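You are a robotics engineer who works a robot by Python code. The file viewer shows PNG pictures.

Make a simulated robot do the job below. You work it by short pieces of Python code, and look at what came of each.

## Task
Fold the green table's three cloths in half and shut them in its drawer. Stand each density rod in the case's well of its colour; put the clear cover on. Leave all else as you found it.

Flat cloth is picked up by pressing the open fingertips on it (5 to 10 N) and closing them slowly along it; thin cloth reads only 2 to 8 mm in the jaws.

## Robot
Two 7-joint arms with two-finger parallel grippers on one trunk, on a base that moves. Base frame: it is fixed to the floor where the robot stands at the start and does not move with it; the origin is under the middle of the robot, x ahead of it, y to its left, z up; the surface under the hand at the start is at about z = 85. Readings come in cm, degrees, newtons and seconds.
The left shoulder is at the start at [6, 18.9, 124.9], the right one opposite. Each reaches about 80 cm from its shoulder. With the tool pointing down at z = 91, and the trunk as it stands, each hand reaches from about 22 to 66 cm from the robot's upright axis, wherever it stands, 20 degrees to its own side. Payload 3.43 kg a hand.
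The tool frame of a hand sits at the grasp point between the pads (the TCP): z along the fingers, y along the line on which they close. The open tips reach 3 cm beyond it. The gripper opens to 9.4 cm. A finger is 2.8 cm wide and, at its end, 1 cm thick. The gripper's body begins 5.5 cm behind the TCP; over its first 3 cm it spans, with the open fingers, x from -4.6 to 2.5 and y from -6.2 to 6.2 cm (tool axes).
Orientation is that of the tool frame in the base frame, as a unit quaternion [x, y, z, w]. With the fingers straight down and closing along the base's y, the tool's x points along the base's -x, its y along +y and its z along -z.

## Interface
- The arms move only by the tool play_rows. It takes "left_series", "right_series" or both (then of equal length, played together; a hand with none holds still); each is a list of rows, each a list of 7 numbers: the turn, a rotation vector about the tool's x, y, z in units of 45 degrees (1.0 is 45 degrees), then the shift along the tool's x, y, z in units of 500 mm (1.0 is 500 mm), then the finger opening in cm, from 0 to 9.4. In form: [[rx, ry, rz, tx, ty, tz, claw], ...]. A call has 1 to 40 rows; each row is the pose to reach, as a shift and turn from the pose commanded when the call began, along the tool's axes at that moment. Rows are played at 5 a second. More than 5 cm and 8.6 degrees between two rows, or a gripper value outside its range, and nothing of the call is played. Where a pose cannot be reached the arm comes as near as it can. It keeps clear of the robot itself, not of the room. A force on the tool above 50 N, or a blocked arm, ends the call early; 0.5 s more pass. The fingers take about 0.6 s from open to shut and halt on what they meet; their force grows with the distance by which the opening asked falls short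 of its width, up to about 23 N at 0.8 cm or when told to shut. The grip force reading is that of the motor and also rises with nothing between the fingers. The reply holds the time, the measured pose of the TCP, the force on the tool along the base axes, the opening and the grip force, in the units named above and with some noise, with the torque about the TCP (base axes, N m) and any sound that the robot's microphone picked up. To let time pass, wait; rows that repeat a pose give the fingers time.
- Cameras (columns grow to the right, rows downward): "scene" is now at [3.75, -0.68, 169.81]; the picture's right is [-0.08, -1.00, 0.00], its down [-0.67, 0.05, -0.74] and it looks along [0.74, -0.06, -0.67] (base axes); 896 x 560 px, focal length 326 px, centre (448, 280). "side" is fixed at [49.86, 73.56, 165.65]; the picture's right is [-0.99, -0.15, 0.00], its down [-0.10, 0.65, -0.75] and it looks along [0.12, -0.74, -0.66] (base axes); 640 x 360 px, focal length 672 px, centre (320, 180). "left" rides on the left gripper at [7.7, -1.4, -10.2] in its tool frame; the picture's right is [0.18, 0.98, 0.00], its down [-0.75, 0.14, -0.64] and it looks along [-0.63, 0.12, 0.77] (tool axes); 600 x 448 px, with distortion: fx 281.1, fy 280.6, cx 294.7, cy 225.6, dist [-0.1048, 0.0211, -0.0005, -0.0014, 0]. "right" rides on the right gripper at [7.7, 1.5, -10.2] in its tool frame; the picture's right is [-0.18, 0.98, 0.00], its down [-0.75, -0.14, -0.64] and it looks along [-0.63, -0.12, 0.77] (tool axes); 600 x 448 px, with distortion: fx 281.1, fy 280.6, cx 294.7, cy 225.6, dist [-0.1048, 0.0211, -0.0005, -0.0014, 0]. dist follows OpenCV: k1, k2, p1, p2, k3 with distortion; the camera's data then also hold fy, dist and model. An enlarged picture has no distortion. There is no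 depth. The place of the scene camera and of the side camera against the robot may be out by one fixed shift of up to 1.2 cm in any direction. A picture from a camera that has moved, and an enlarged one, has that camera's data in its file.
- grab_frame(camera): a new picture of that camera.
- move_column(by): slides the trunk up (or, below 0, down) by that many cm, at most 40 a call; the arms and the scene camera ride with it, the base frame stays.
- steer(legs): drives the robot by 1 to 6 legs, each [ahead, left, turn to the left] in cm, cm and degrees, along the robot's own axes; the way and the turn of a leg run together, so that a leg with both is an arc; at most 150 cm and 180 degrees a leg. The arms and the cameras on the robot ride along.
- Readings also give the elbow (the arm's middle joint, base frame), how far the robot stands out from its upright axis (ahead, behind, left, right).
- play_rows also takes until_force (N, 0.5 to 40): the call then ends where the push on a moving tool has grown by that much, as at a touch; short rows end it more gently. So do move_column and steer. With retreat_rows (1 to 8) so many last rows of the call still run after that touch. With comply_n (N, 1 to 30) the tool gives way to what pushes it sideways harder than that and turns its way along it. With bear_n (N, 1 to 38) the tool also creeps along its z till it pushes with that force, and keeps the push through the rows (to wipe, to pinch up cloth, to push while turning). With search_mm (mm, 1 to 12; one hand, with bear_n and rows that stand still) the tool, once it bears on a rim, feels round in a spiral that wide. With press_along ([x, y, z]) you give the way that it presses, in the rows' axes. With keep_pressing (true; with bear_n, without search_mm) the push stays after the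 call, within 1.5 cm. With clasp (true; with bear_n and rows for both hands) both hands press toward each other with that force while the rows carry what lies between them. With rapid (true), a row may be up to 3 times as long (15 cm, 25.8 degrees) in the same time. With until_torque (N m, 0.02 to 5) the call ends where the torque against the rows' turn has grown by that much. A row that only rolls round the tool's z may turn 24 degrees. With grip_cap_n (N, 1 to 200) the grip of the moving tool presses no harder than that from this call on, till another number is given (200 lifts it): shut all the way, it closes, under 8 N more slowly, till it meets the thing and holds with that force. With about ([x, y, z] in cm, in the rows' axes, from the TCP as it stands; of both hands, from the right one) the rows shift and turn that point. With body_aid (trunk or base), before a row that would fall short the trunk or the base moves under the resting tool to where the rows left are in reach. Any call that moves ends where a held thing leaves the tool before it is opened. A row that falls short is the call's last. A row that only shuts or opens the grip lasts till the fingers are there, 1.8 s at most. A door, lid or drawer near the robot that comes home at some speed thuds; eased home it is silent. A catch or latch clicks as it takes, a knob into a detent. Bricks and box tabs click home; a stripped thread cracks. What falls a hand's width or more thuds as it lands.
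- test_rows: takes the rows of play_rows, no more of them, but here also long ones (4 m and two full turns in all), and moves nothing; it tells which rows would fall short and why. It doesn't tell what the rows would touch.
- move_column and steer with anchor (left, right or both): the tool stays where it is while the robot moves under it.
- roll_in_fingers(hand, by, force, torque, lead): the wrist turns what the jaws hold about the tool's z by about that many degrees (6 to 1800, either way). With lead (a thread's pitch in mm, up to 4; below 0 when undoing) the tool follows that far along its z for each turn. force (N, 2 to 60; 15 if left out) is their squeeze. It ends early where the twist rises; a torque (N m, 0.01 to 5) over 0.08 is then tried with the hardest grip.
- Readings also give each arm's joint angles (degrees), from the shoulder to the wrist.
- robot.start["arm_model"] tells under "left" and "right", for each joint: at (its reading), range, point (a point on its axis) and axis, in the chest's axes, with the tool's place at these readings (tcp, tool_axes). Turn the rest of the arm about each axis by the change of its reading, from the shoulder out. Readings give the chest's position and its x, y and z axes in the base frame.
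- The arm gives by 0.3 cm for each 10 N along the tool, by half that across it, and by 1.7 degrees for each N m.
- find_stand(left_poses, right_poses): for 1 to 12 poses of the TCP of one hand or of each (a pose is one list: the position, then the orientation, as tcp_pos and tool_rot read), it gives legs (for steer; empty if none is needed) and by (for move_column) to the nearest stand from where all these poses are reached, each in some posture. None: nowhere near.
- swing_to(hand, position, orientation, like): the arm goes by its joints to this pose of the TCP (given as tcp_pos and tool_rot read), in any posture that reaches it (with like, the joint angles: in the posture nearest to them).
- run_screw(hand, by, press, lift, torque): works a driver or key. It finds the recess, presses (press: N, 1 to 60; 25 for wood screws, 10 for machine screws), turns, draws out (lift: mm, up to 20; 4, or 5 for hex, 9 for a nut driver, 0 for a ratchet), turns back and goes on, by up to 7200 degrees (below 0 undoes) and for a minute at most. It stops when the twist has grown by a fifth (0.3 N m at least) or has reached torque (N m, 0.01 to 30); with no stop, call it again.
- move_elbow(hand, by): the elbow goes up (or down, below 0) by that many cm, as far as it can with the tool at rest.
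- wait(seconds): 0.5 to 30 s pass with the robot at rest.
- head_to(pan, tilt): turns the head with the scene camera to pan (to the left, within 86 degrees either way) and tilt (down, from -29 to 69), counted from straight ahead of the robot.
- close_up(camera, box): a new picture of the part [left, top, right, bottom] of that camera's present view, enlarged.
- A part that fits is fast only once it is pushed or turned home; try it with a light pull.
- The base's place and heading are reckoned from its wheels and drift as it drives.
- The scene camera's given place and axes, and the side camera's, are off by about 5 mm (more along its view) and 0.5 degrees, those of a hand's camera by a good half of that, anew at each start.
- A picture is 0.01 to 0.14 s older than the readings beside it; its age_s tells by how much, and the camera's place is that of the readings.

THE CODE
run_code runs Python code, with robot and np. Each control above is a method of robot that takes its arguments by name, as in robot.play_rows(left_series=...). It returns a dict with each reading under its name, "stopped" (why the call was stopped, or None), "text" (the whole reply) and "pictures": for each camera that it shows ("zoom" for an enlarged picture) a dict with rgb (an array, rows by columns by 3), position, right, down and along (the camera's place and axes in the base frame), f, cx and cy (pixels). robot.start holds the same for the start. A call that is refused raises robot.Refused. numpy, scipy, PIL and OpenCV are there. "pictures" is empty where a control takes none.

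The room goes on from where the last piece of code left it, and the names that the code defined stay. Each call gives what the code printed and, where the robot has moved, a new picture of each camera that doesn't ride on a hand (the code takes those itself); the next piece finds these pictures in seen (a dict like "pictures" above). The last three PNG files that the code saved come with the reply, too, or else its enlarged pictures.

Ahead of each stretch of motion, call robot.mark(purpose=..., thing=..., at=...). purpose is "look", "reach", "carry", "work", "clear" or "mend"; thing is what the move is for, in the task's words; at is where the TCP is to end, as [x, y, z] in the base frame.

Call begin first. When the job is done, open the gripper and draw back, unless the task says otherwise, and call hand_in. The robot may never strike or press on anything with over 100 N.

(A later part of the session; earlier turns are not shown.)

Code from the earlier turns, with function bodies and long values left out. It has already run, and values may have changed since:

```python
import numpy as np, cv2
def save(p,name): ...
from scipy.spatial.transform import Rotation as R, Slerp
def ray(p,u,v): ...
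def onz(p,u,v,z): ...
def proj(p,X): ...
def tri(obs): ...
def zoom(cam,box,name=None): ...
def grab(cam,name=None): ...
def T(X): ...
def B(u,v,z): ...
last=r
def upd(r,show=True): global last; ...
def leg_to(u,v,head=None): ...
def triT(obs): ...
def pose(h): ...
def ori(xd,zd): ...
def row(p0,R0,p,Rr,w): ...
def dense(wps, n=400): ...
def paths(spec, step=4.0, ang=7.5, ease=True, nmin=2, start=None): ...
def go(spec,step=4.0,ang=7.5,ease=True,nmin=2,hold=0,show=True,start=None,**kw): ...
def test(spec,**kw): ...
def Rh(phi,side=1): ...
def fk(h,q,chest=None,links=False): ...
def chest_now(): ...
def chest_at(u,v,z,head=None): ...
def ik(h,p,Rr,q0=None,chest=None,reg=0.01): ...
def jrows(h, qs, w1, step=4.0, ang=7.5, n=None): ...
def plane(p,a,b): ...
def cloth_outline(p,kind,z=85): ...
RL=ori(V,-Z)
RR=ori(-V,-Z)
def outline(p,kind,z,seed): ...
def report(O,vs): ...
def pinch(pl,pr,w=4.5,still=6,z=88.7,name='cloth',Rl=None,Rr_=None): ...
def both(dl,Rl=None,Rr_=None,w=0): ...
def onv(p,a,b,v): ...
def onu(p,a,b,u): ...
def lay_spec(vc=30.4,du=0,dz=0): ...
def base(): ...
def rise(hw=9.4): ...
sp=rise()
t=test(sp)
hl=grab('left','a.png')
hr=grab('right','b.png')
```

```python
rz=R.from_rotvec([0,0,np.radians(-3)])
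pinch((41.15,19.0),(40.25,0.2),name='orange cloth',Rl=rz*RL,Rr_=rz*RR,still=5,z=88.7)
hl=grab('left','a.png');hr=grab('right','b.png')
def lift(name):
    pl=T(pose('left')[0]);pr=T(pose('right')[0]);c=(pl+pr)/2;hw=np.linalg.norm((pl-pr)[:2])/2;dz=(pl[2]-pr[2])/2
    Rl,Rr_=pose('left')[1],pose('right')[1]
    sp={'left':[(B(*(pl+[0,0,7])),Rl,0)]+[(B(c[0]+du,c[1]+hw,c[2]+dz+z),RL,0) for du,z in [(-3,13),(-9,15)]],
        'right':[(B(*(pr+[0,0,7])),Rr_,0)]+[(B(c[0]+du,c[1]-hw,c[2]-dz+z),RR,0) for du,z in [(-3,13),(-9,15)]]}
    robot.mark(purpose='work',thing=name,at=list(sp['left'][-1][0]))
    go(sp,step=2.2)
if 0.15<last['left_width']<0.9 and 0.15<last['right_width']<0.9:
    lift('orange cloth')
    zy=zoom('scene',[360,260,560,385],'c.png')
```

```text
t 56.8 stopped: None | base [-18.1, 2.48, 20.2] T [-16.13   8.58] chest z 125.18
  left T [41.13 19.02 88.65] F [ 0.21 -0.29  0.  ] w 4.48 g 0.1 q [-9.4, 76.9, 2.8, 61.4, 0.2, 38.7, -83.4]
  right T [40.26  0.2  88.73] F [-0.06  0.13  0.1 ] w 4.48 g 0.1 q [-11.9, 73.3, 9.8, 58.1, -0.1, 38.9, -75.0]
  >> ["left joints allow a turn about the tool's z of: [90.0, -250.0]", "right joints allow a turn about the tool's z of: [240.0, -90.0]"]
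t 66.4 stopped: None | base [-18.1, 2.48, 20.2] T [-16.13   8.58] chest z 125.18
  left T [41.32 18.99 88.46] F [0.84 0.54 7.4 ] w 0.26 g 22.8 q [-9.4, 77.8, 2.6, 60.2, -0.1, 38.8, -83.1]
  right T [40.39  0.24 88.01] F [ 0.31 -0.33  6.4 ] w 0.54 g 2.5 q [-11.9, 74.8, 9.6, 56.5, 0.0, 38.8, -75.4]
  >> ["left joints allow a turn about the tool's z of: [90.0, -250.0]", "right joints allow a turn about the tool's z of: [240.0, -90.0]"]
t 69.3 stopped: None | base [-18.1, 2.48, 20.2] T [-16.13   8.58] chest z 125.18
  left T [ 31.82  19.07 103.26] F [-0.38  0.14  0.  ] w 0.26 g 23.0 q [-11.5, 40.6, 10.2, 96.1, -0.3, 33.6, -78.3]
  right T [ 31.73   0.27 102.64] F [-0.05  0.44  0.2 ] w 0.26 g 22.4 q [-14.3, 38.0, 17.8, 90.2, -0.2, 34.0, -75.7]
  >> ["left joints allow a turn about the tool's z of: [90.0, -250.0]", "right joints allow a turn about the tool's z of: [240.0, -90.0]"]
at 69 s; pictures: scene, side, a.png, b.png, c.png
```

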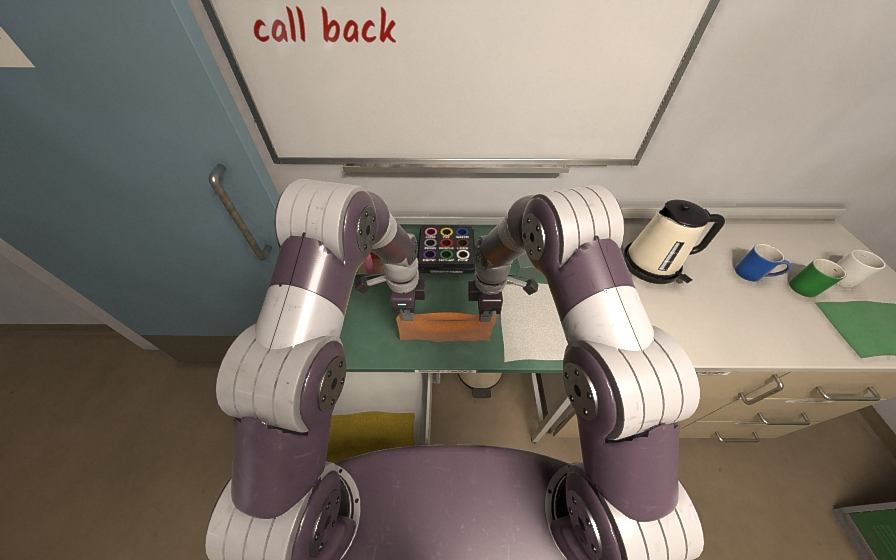

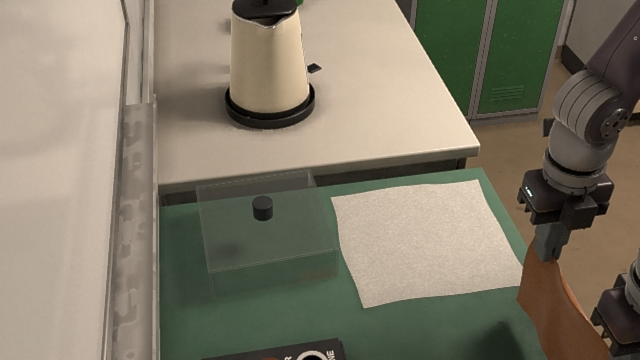

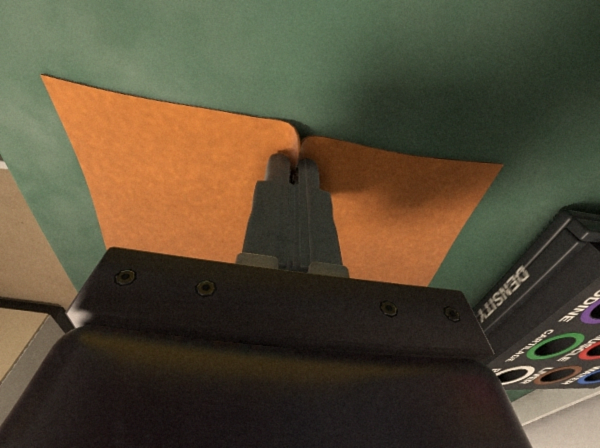

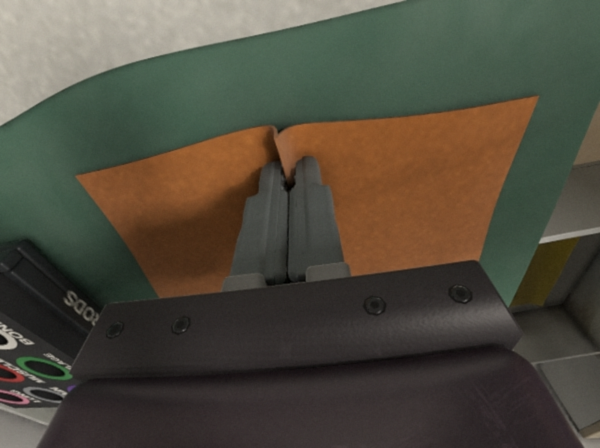

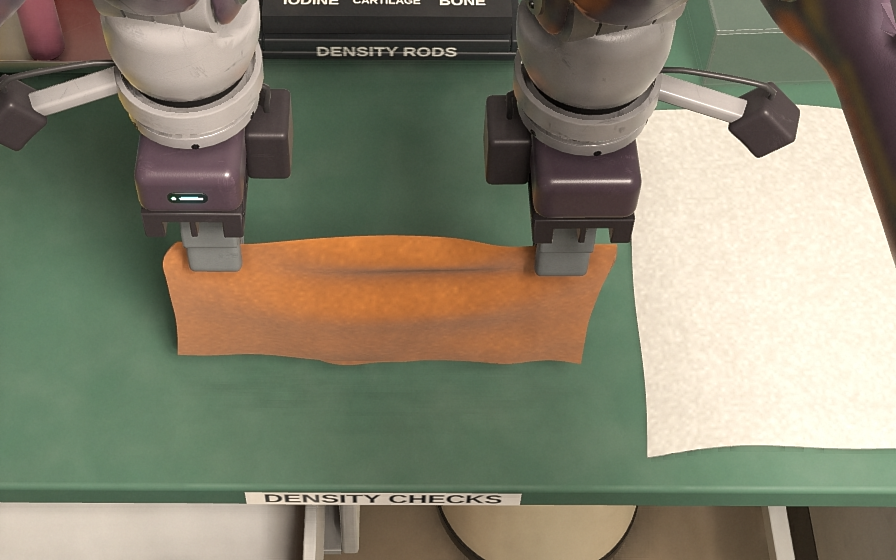

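```python
robot.mark(purpose='carry',thing='orange cloth',at=list(B(7.7,39.8,75)))
upd(robot.steer(legs=[leg_to(-26.5,29.6)]))
hl=grab('left','a.png');hr=grab('right','b.png');zy=zoom('scene',[340,290,580,440],'c.png')
report(outline(zy,'y',70,B(12,30,70)),[20,30,40])
print('table edge',T(onz(zy,150,163,85)))
```

```text
t 71.8 stopped: None | base [-34.71, 18.54, 20.2] T [-26.17  29.38] chest z 125.17
  left T [ 21.82  39.87 103.22] F [-0.36 -0.4  -0.4 ] w 0.26 g 22.9 q [-11.4, 40.7, 10.1, 95.9, 0.2, 33.8, -78.9]
  right T [ 21.74  21.03 102.67] F [0.05 0.73 0.3 ] w 0.26 g 22.5 q [-14.3, 38.0, 17.8, 90.2, -0.2, 34.1, -75.7]
 corners [array([18.38, 43.29]), array([19.05, 18.26]), array([ 5.98, 17.24]), array([ 5.71, 42.51])]
  v 20 5.98 19.05 mid 12.52
  v 30 6.44 19.5 mid 12.97
  v 40 5.93 18.55 mid 12.24
  mid v 17.64 42.79
table edge [26.68 49.4  85.  ]
at 72 s; pictures: scene, side, a.png, b.png, c.png
```

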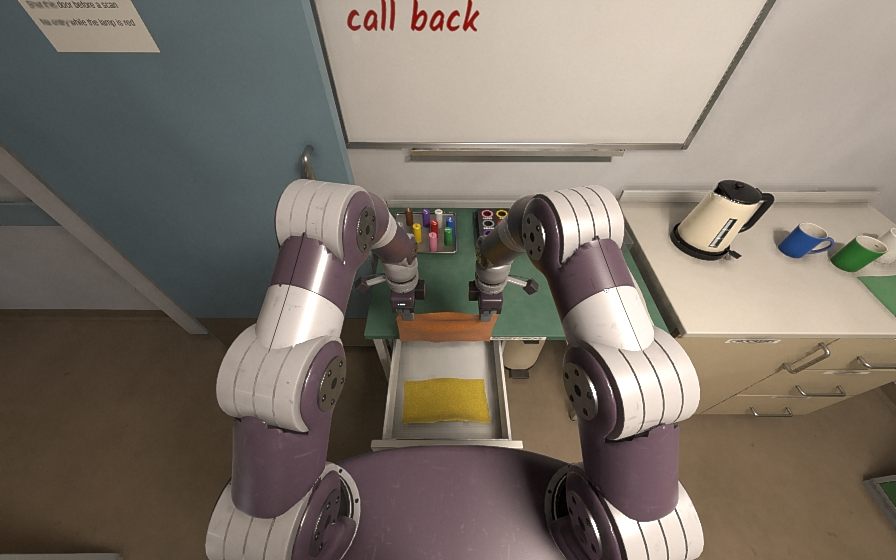

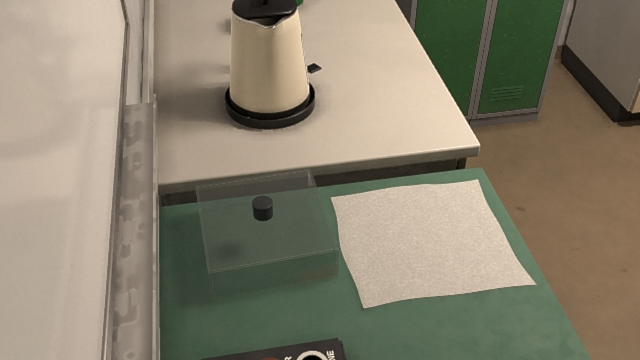

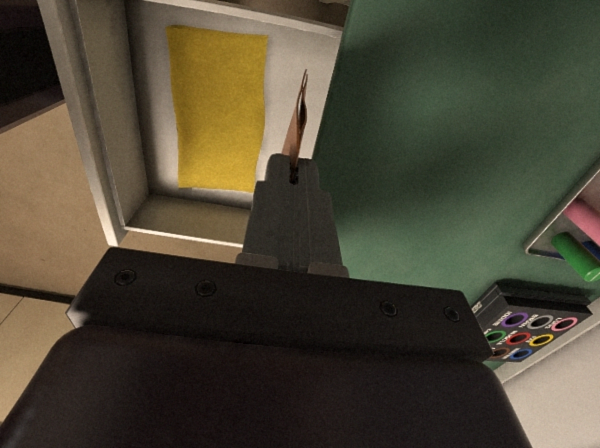

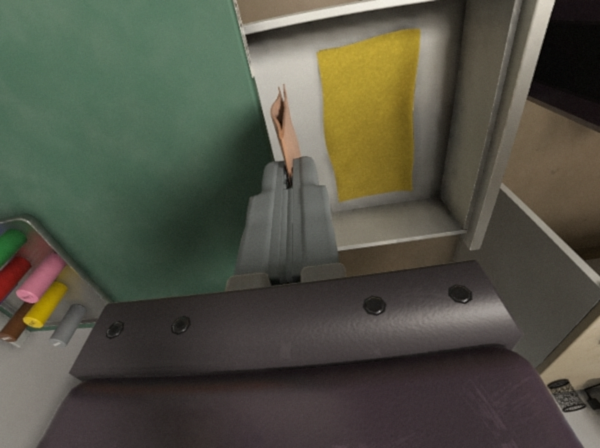

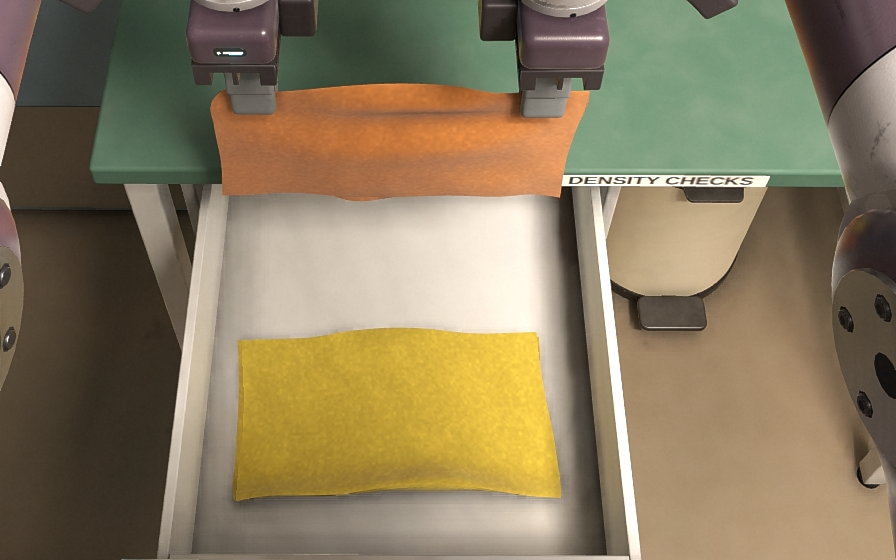

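```python
def lay_spec(vc=30.4,du=0,dz=0):
    pl=T(pose('left')[0]);pr=T(pose('right')[0]);hw=(pl[1]-pr[1])/2;zo=0.25
    W=[(21.3,92),(20.1,85.5),(17.2,81.6),(9.2,75.4),(7.4,74.5)]
    return {'left':[(B(u+du,vc+hw,z+zo+dz),RL,0) for u,z in W],'right':[(B(u+du,vc-hw,z-zo+dz),RR,0) for u,z in W]}
sp=lay_spec(dz=0.3)
t=test(sp,step=2.0)
if 'every row' in t['text']:
    robot.mark(purpose='carry',thing='orange cloth',at=list(sp['left'][-1][0]))
    go(sp,step=2.0)
    hl=grab('left','a.png');hr=grab('right','b.png');zy=zoom('scene',[380,360,520,448],'c.png')
```

```text
20 rows: every row is in reach
t 77.7 stopped: None | base [-34.7, 18.54, 20.2] T [-26.16  29.38] chest z 125.03
  left T [ 7.31 39.8  74.99] F [-0.11 -0.6   0.3 ] w 0.26 g 23.1 q [-17.4, 75.3, 25.2, 90.8, 0.6, -11.3, -73.1]
  right T [ 7.36 20.97 74.56] F [0.01 0.32 0.3 ] w 0.26 g 23.0 q [-21.1, 71.0, 35.4, 81.1, -0.1, -7.5, -68.9]
  >> ["left joints allow a turn about the tool's z of: [100.0, -240.0]", "right joints allow a turn about the tool's z of: [360.0, -100.0]"]
at 78 s; pictures: scene, side, a.png, b.png, c.png
```

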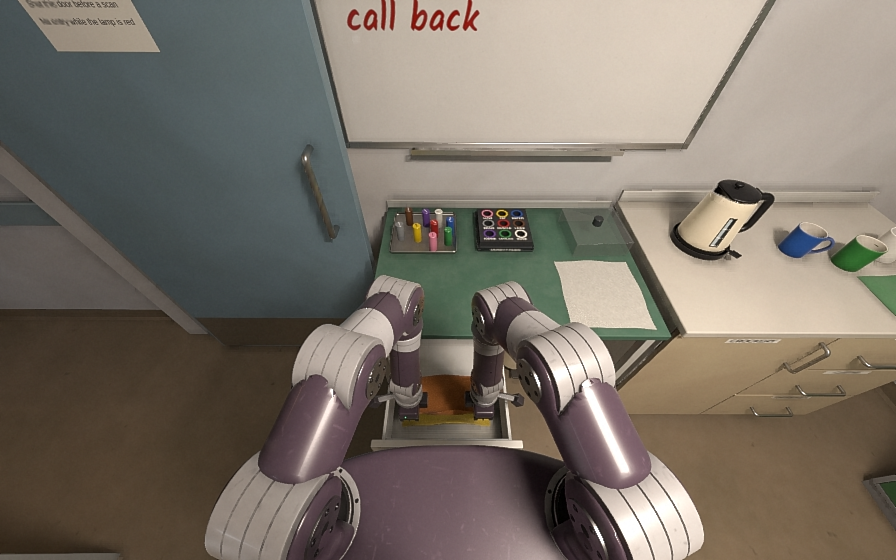

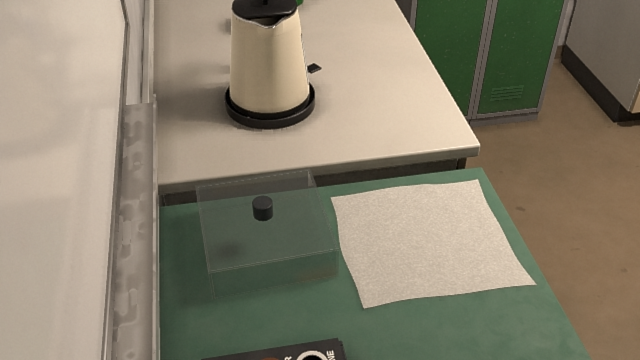

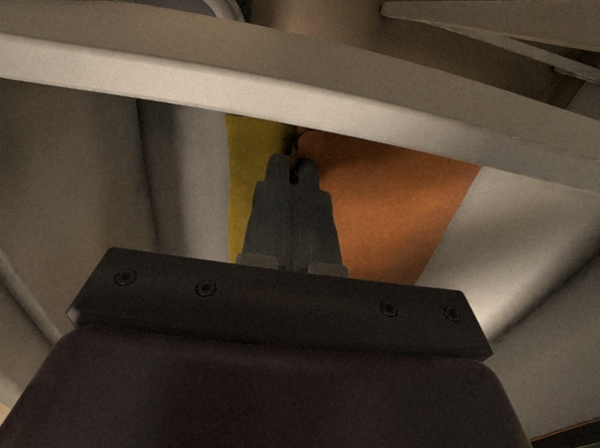

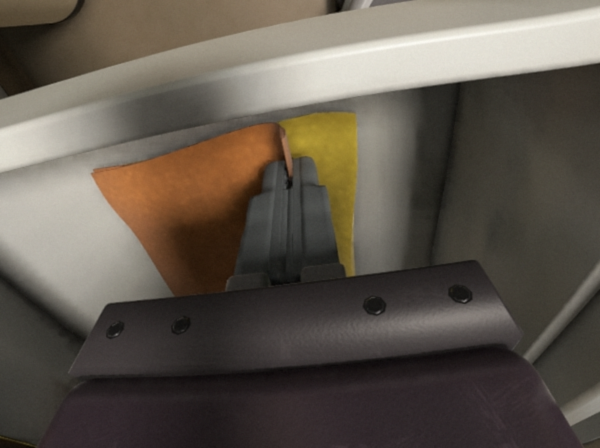

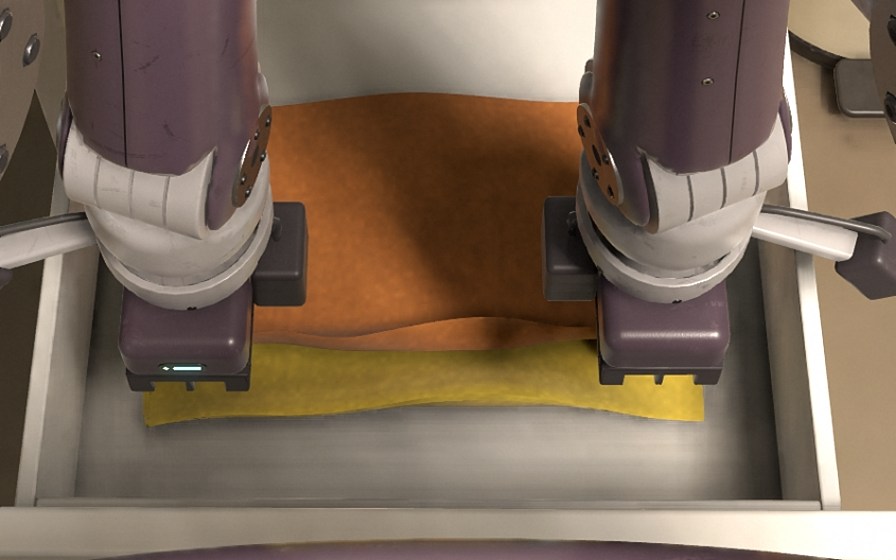

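```python
sp=both([(-1.6,0,0)],w=4.5)
robot.mark(purpose='clear',thing='orange cloth',at=list(sp['left'][-1][0]))
go(sp,nmin=3,ease=False)
hl=grab('left','a.png');hr=grab('right','b.png');zy=zoom('scene',[380,360,520,448],'c.png')
```

```text
t 78.7 stopped: None | base [-34.7, 18.54, 20.2] T [-26.16  29.38] chest z 125.03
  left T [ 5.79 39.75 75.1 ] F [-0.44 -0.05 -0.1 ] w 4.45 g 0.0 q [-18.4, 74.6, 26.8, 92.6, 0.3, -13.9, -71.9]
  right T [ 5.79 20.93 74.54] F [-0.15  0.16  0.4 ] w 4.45 g 0.1 q [-22.2, 70.3, 37.2, 82.8, 0.8, -10.7, -68.6]
  >> ["left joints allow a turn about the tool's z of: [100.0, -240.0]", "right joints allow a turn about the tool's z of: [240.0, -100.0]"]
at 79 s; pictures: scene, side, a.png, b.png, c.png
```

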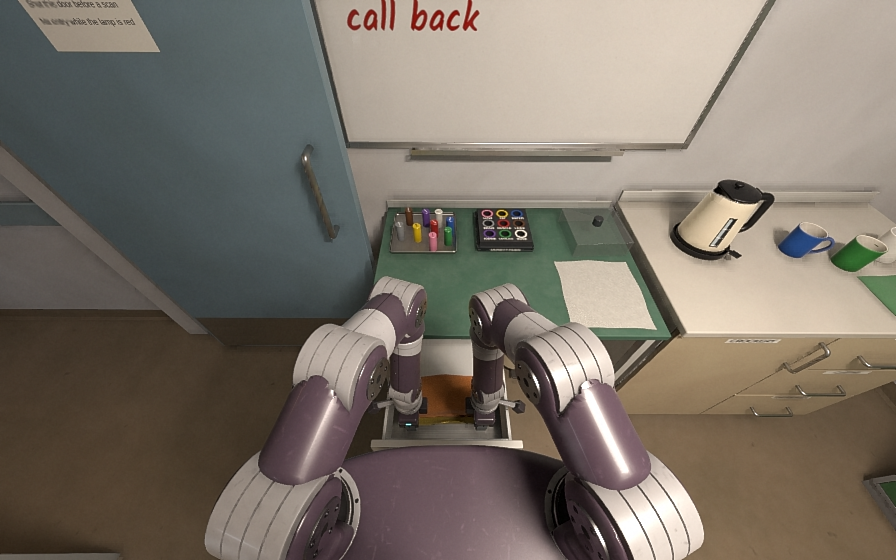

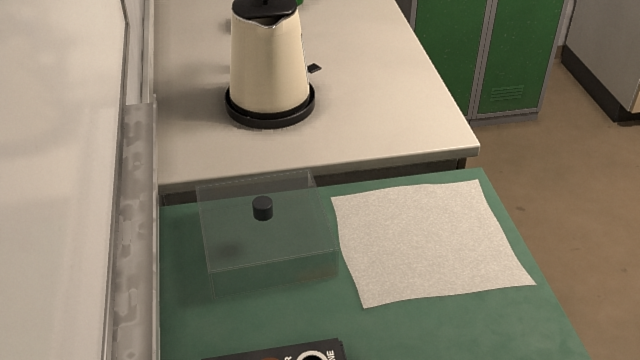

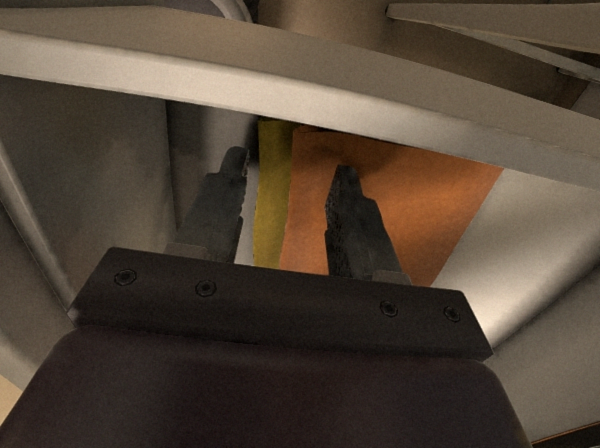

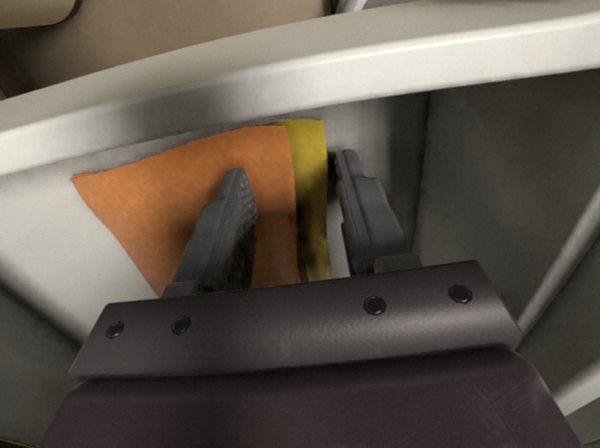

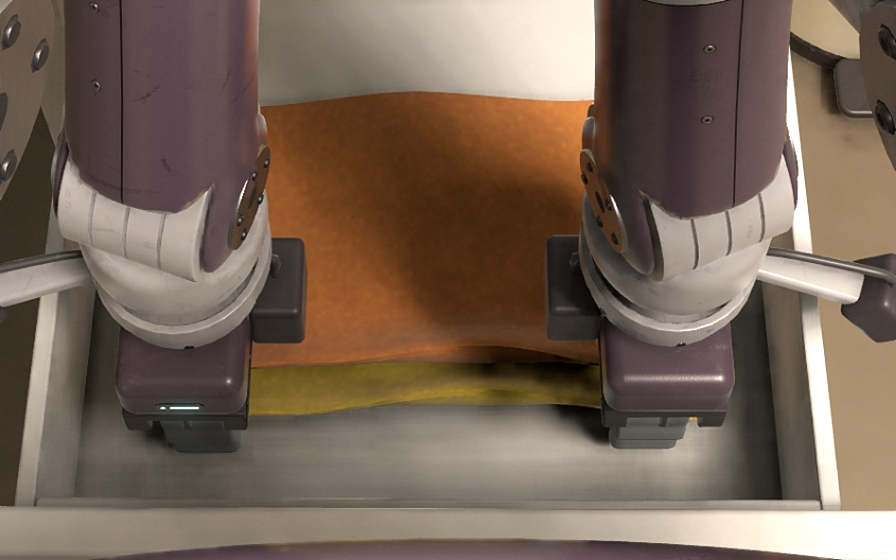

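```python
sc=grab('scene')
print([T(onz(sc,*q,85)) for q in [(556,262),(627,262),(656,329)]])
sp=rise();t=test(sp)
if 'every row' in t['text']:
    robot.mark(purpose='clear',thing='orange cloth',at=list(sp['left'][-1][0]))
    go(sp)
    zy=zoom('scene',[360,335,540,448],'c.png')
    report(outline(zy,'o',70.5,B(12,30,70)),[20,30,40])
    robot.mark(purpose='reach',thing='white cloth',at=list(B(41,-10.5,88)))
    upd(robot.steer(legs=[leg_to(-15.8,-20.5)]))
    hl=grab('left','a.png');hr=grab('right','b.png')
```

```text
[array([55.42, -8.65, 85.  ]), array([ 55.39, -33.63,  85.  ]), array([ 28.08, -32.59,  85.  ])]
12 rows: every row is in reach
t 81.6 stopped: None | base [-34.7, 18.54, 20.2] T [-26.16  29.38] chest z 125.56
  left T [31.14 39.2  96.02] F [-0.45 -0.37  0.  ] w 4.45 g 0.1 q [-10.0, 65.2, 6.1, 65.7, 0.0, 42.9, -79.8]
  right T [31.1  20.42 96.  ] F [-0.02  0.22  0.  ] w 4.45 g 0.0 q [-11.2, 66.4, 4.4, 65.5, -0.3, 43.6, -79.2]
  >> ["left joints allow a turn about the tool's z of: [90.0, -250.0]", "right joints allow a turn about the tool's z of: [250.0, -90.0]"]
 corners [array([19.33, 43.08]), array([19.96, 18.2 ]), array([ 6.83, 17.19]), array([ 6.63, 42.3 ])]
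  v 20 6.89 19.96 mid 13.42
  v 30 7.41 20.31 mid 13.86
  v 40 6.74 19.45 mid 13.1
  mid v 17.49 42.68
t 85.0 stopped: None | base [-8.64, -24.07, 20.3] T [-16.42 -19.61] chest z 125.56
  left T [40.64 -9.54 95.95] F [-0.47  0.17  0.  ] w 4.45 g 0.0 q [-10.0, 65.1, 6.1, 65.8, -0.1, 42.7, -79.8]
  right T [ 40.76 -28.36  95.93] F [-0.12  0.26  0.2 ] w 4.45 g 0.1 q [-11.2, 66.4, 4.5, 65.5, -0.3, 43.6, -79.3]
at 85 s; pictures: scene, side, c.png, a.png, b.png
```

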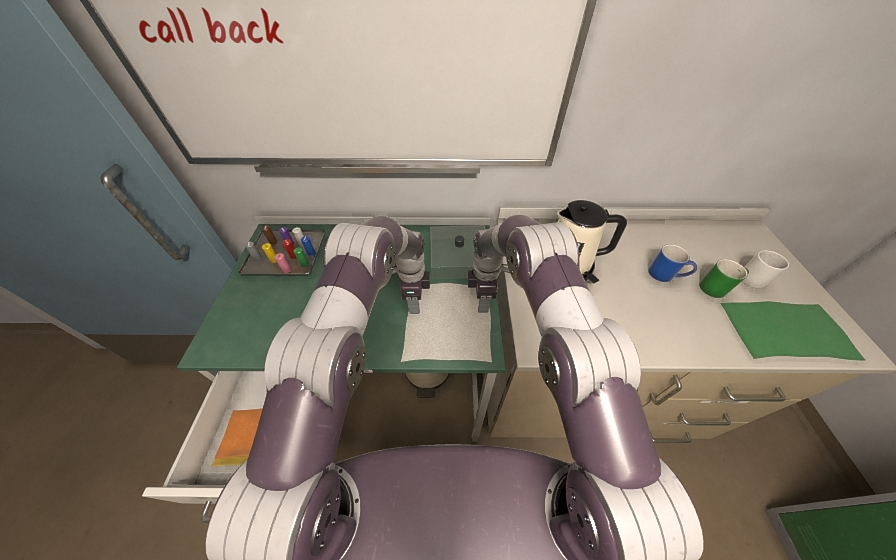

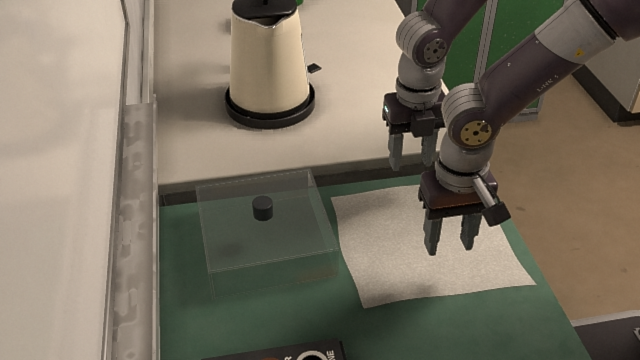

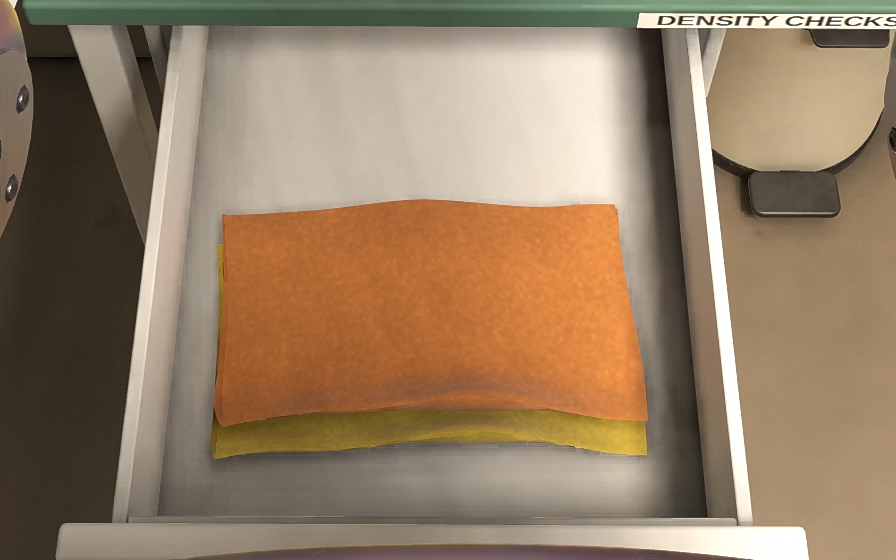

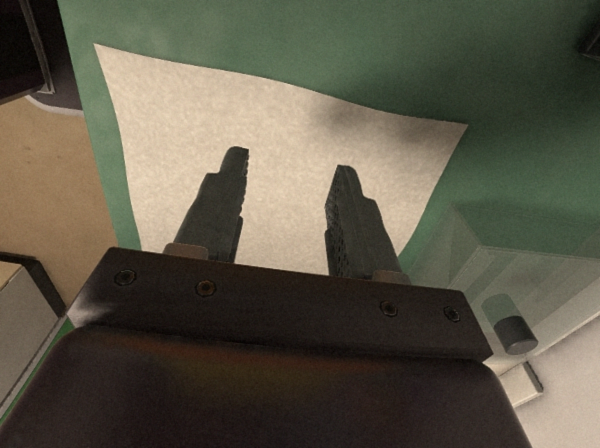

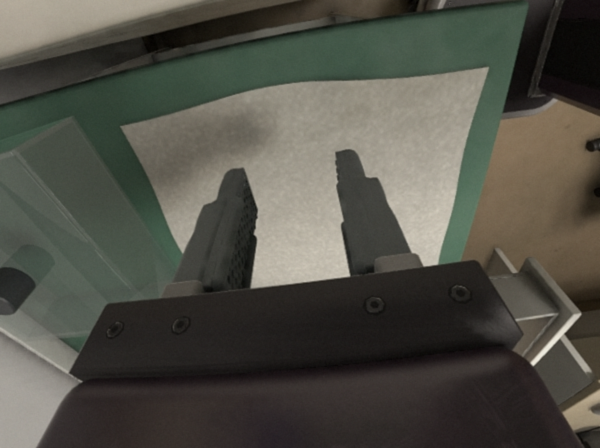

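```python
for q in [(93,43),(468,124),(112,100),(446,165),(127,170),(280,82)]: print('L',q,T(onz(hl,*q,85.3)))
for q in [(488,67),(120,126),(474,115),(142,168),(459,180),(290,83)]: print('R',q,T(onz(hr,*q,85)))
zc=zoom('scene',[400,205,528,285],'a.png')
```

```text
L (93, 43) [26.49 -5.88 85.3 ]
L (468, 124) [53.68 -6.26 85.3 ]
L (112, 100) [27.14 -9.56 85.3 ]
L (446, 165) [53.73 -9.88 85.3 ]
L (127, 170) [ 27.32 -15.43  85.3 ]
L (280, 82) [39.08 -6.37 85.3 ]
R (488, 67) [ 26.58 -30.79  85.  ]
R (120, 126) [ 54.23 -31.14  85.  ]
R (474, 115) [ 26.95 -27.36  85.  ]
R (142, 168) [ 54.28 -27.36  85.  ]
R (459, 180) [ 27.11 -21.5   85.  ]
R (290, 83) [ 40.59 -31.65  85.  ]
at 85 s; pictures: a.png
```

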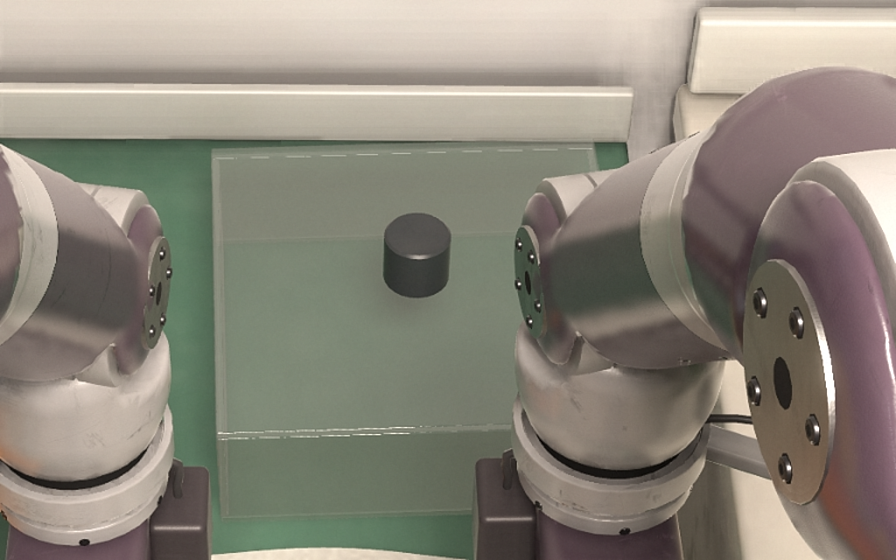

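```python
hlC,hrC,zcC=hl,hr,zc;baseC=base()
pinch((40.35,-9.6),(40.6,-28.4),name='white cloth',still=5,z=88.6)
hl=grab('left','a.png');hr=grab('right','b.png')
if 0.15<last['left_width']<0.9 and 0.15<last['right_width']<0.9:
    lift('white cloth')
    zy=zoom('scene',[360,260,560,385],'c.png')
```

```text
t 87.0 stopped: None | base [-8.64, -24.07, 20.3] T [-16.42 -19.61] chest z 125.56
  left T [40.28 -9.56 88.63] F [-0.44 -0.05  0.  ] w 4.45 g 0.1 q [-10.1, 75.7, 6.9, 58.4, 0.0, 39.0, -80.2]
  right T [ 40.61 -28.32  88.65] F [-0.25  0.2   0.3 ] w 4.45 g 0.0 q [-11.2, 77.2, 5.1, 57.6, -0.3, 40.1, -78.7]
  >> ["left joints allow a turn about the tool's z of: [90.0, -250.0]", "right joints allow a turn about the tool's z of: [250.0, -90.0]"]
t 92.0 stopped: None | base [-8.64, -24.07, 20.3] T [-16.42 -19.61] chest z 125.57
  left T [40.45 -9.57 88.45] F [1.11 0.98 6.9 ] w 0.26 g 23.5 q [-10.1, 76.3, 6.8, 57.7, 0.0, 38.6, -80.0]
  right T [ 40.61 -28.3   88.01] F [-0.51 -0.24  6.4 ] w 0.26 g 22.9 q [-11.2, 78.2, 5.3, 56.7, -0.3, 39.3, -78.4]
  >> ["left joints allow a turn about the tool's z of: [90.0, -250.0]", "right joints allow a turn about the tool's z of: [250.0, -90.0]"]
t 94.8 stopped: None | base [-8.64, -24.07, 20.3] T [-16.42 -19.61] chest z 125.56
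  left T [ 31.47  -9.61 103.1 ] F [-0.47 -1.   -0.1 ] w 0.26 g 23.0 q [-12.3, 39.3, 14.9, 92.1, -0.1, 34.1, -77.8]
  right T [ 31.53 -28.41 102.71] F [0.1  1.14 0.  ] w 0.26 g 23.5 q [-13.3, 40.7, 13.7, 92.4, 0.4, 33.4, -76.9]
  >> ["left joints allow a turn about the tool's z of: [90.0, -250.0]", "right joints allow a turn about the tool's z of: [250.0, -90.0]"]
at 95 s; pictures: scene, side, a.png, b.png, c.png
```

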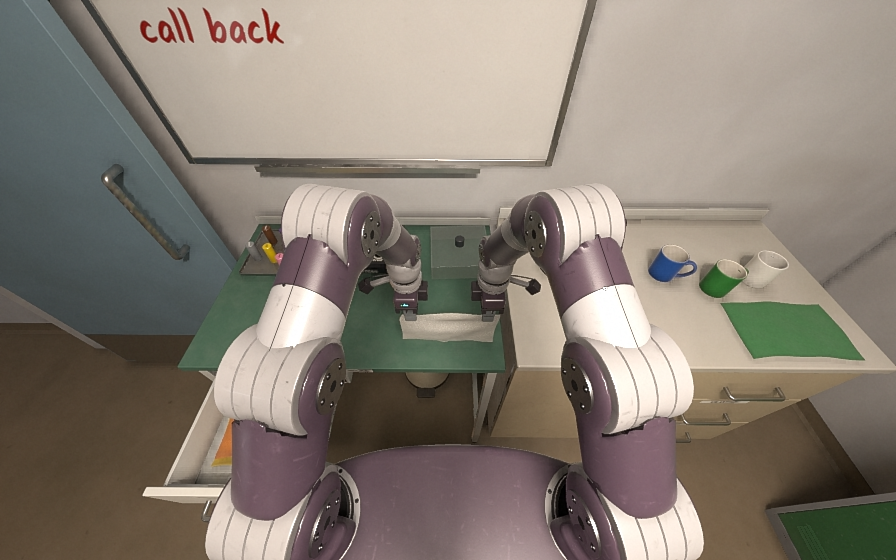

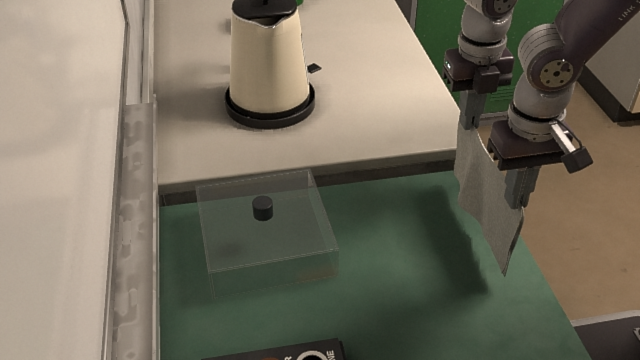

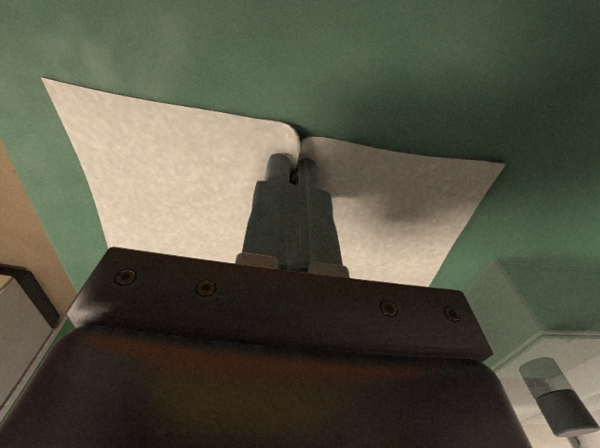

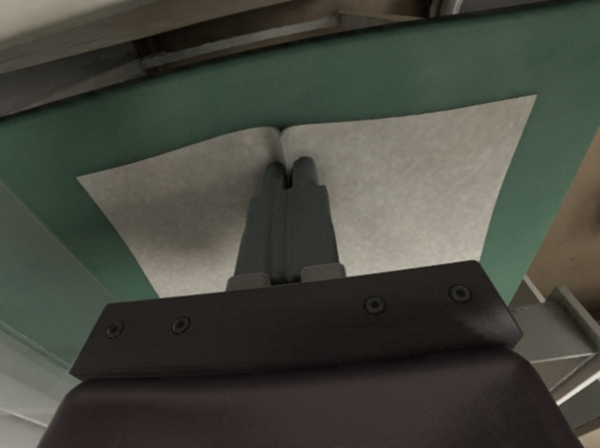

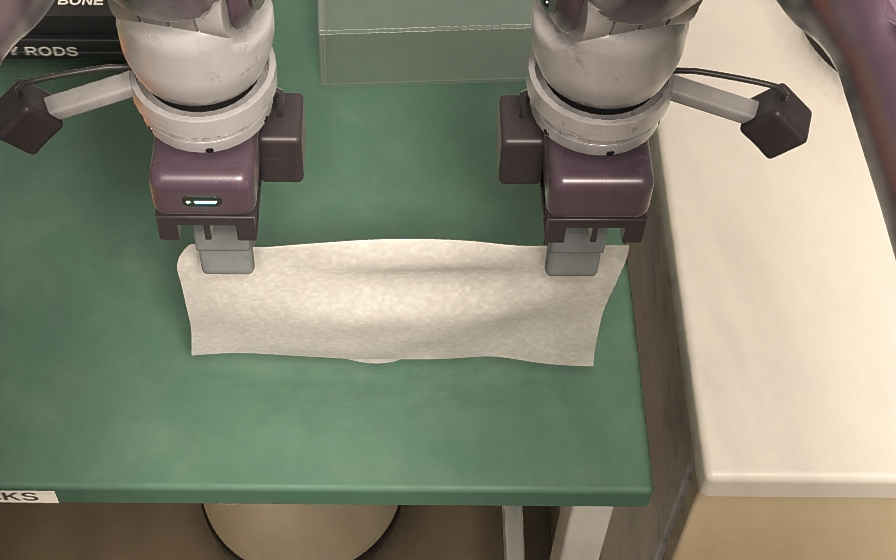

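```python
zcC2=zoom('scene',[400,205,528,285])
robot.mark(purpose='carry',thing='white cloth',at=list(B(8.2,39.8,75.5)))
upd(robot.steer(legs=[leg_to(-26.5,30.4)]))
hl=grab('left','a.png');hr=grab('right','b.png');zy=zoom('scene',[360,335,540,448],'c.png')
report(outline(zy,'o',70.5,B(12,30,70)),[20,30,40])
```

```text
t 99.2 stopped: None | base [-34.79, 16.82, 21.7] T [-26.84  27.8 ] chest z 125.56
  left T [ 20.88  39.15 103.13] F [-0.12 -0.91  0.1 ] w 0.26 g 22.2 q [-12.2, 39.3, 14.9, 92.1, -0.1, 34.1, -77.8]
  right T [ 21.32  20.34 102.76] F [-0.22  1.15  0.  ] w 0.26 g 22.9 q [-13.3, 40.6, 13.7, 92.5, 0.3, 33.4, -76.8]
 corners [array([19.05, 43.38]), array([19.8 , 18.59]), array([ 6.62, 17.54]), array([ 6.39, 42.6 ])]
  v 20 6.68 19.83 mid 13.26
  v 30 7.16 20.07 mid 13.62
  v 40 6.5 19.21 mid 12.86
  mid v 17.79 43.0
at 100 s; pictures: scene, side, a.png, b.png, c.png
```

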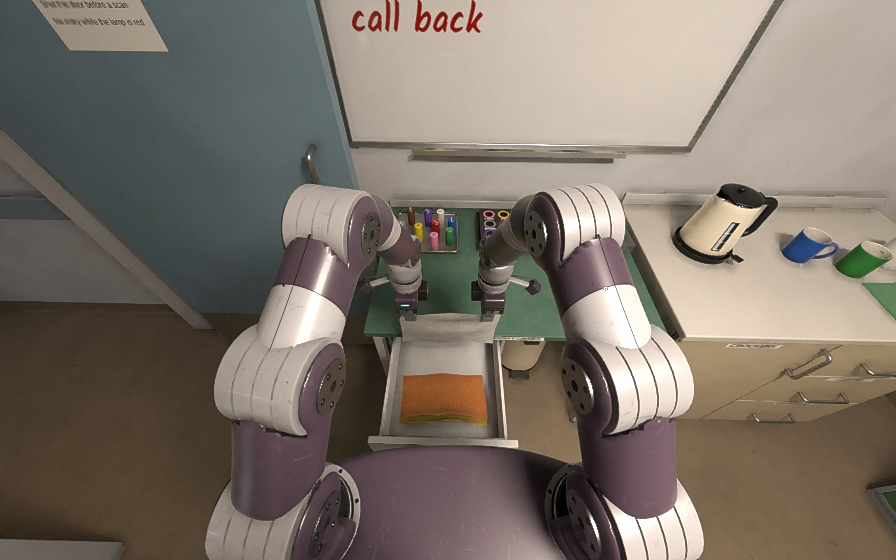

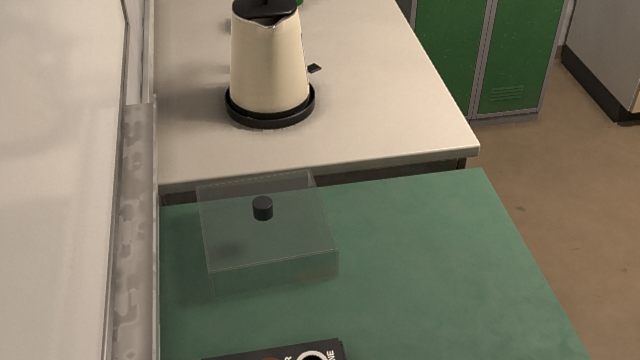

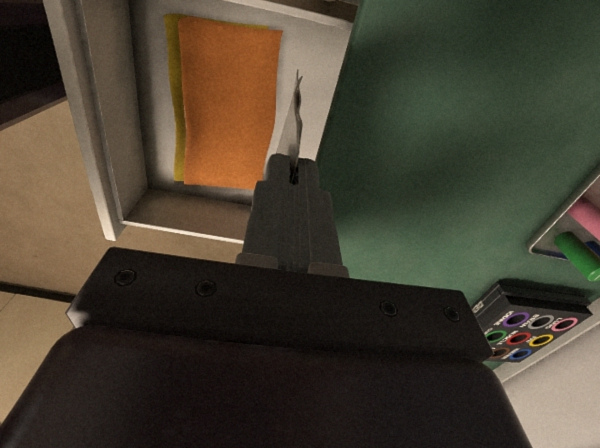

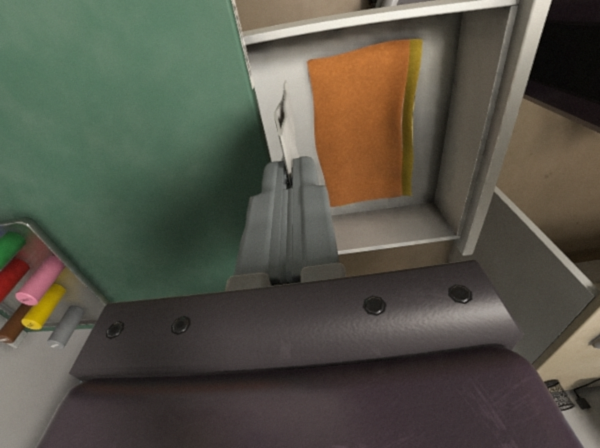

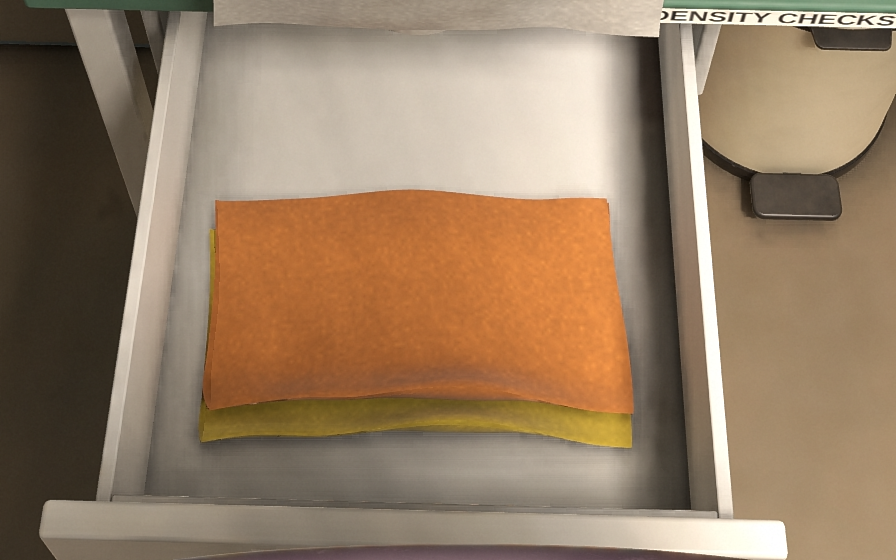

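```python
pl=T(pose('left')[0]);pr=T(pose('right')[0]);hw=np.linalg.norm((pl-pr)[:2])/2;vc=30.7
W=[(21.2,92),(20.4,86),(17.7,82.2),(10.0,76.0),(8.3,75.2)]
sp={'left':[(B(u,vc+hw,z+.25),RL,0) for u,z in W],'right':[(B(u,vc-hw,z-.25),RR,0) for u,z in W]}
t=test(sp,step=2.0)
if 'every row' in t['text']:
    robot.mark(purpose='carry',thing='white cloth',at=list(sp['left'][-1][0]))
    go(sp,step=2.0)
    hl=grab('left','a.png');hr=grab('right','b.png');zy=zoom('scene',[380,360,520,448],'c.png')
```

```text
19 rows: every row is in reach
t 104.6 stopped: None | base [-34.8, 16.82, 21.7] T [-26.85  27.8 ] chest z 125.47
  left T [ 8.31 40.05 75.42] F [-0.75 -0.58  0.  ] w 0.26 g 23.1 q [-14.9, 73.3, 29.1, 84.6, 1.2, -7.1, -77.5]
  right T [ 8.32 21.21 74.92] F [0.37 0.72 0.2 ] w 0.26 g 23.2 q [-21.3, 75.0, 27.4, 83.3, 1.2, -5.9, -68.7]
  >> ["left joints allow a turn about the tool's z of: [90.0, -360.0]", "right joints allow a turn about the tool's z of: [360.0, -100.0]"]
at 105 s; pictures: scene, side, a.png, b.png, c.png
```

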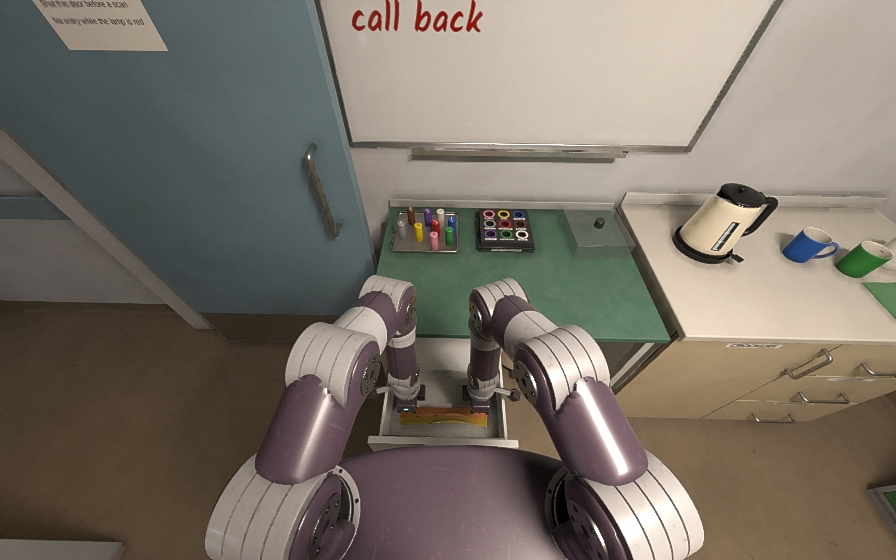

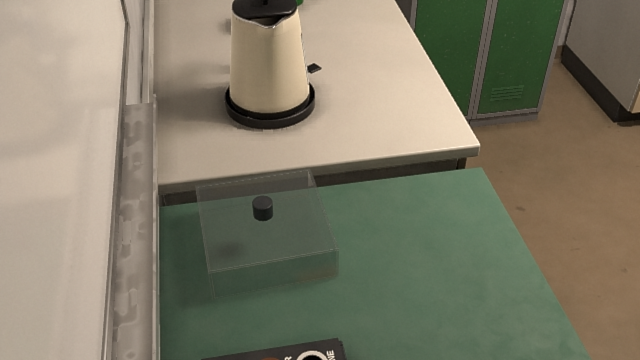

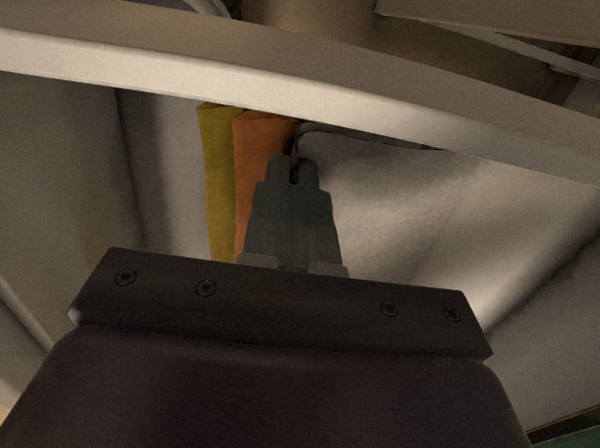

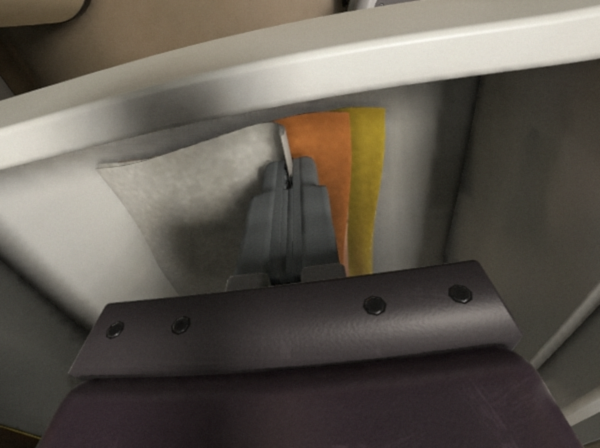

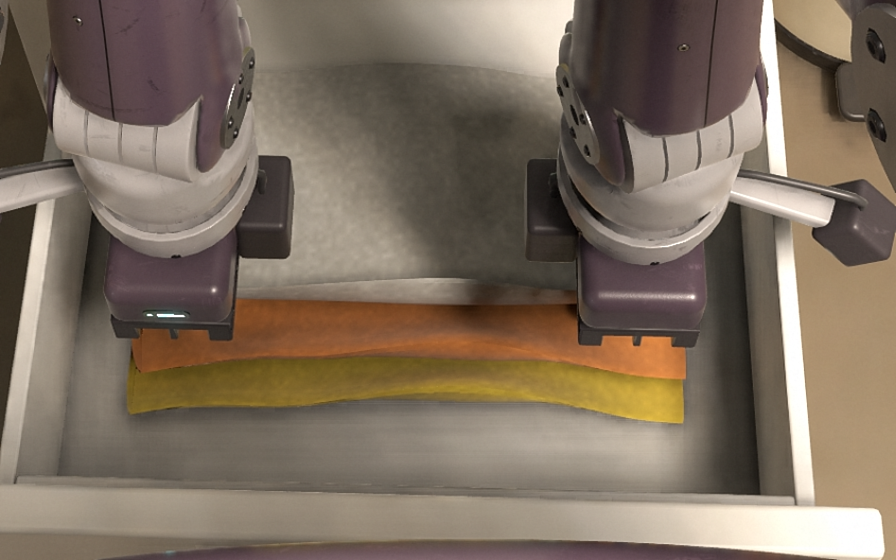

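```python
sp=both([(-1.6,0,0)],w=4.5)
robot.mark(purpose='clear',thing='white cloth',at=list(sp['left'][-1][0]))
go(sp,nmin=3,ease=False)
hl=grab('left','a.png');hr=grab('right','b.png');zy=zoom('scene',[380,360,520,448],'c.png')
```

```text
t 105.7 stopped: None | base [-34.8, 16.82, 21.7] T [-26.85  27.8 ] chest z 125.46
  left T [ 6.7  40.06 75.46] F [-0.39 -0.18  0.1 ] w 4.48 g 0.0 q [-15.6, 72.4, 30.8, 86.6, 0.6, -9.9, -76.7]
  right T [ 6.71 21.23 74.87] F [-0.08  0.35  0.  ] w 4.45 g 0.1 q [-22.5, 74.3, 29.1, 85.0, 0.7, -8.4, -66.9]
  >> ["left joints allow a turn about the tool's z of: [90.0, -360.0]", "right joints allow a turn about the tool's z of: [360.0, -100.0]"]
at 106 s; pictures: scene, side, a.png, b.png, c.png
```

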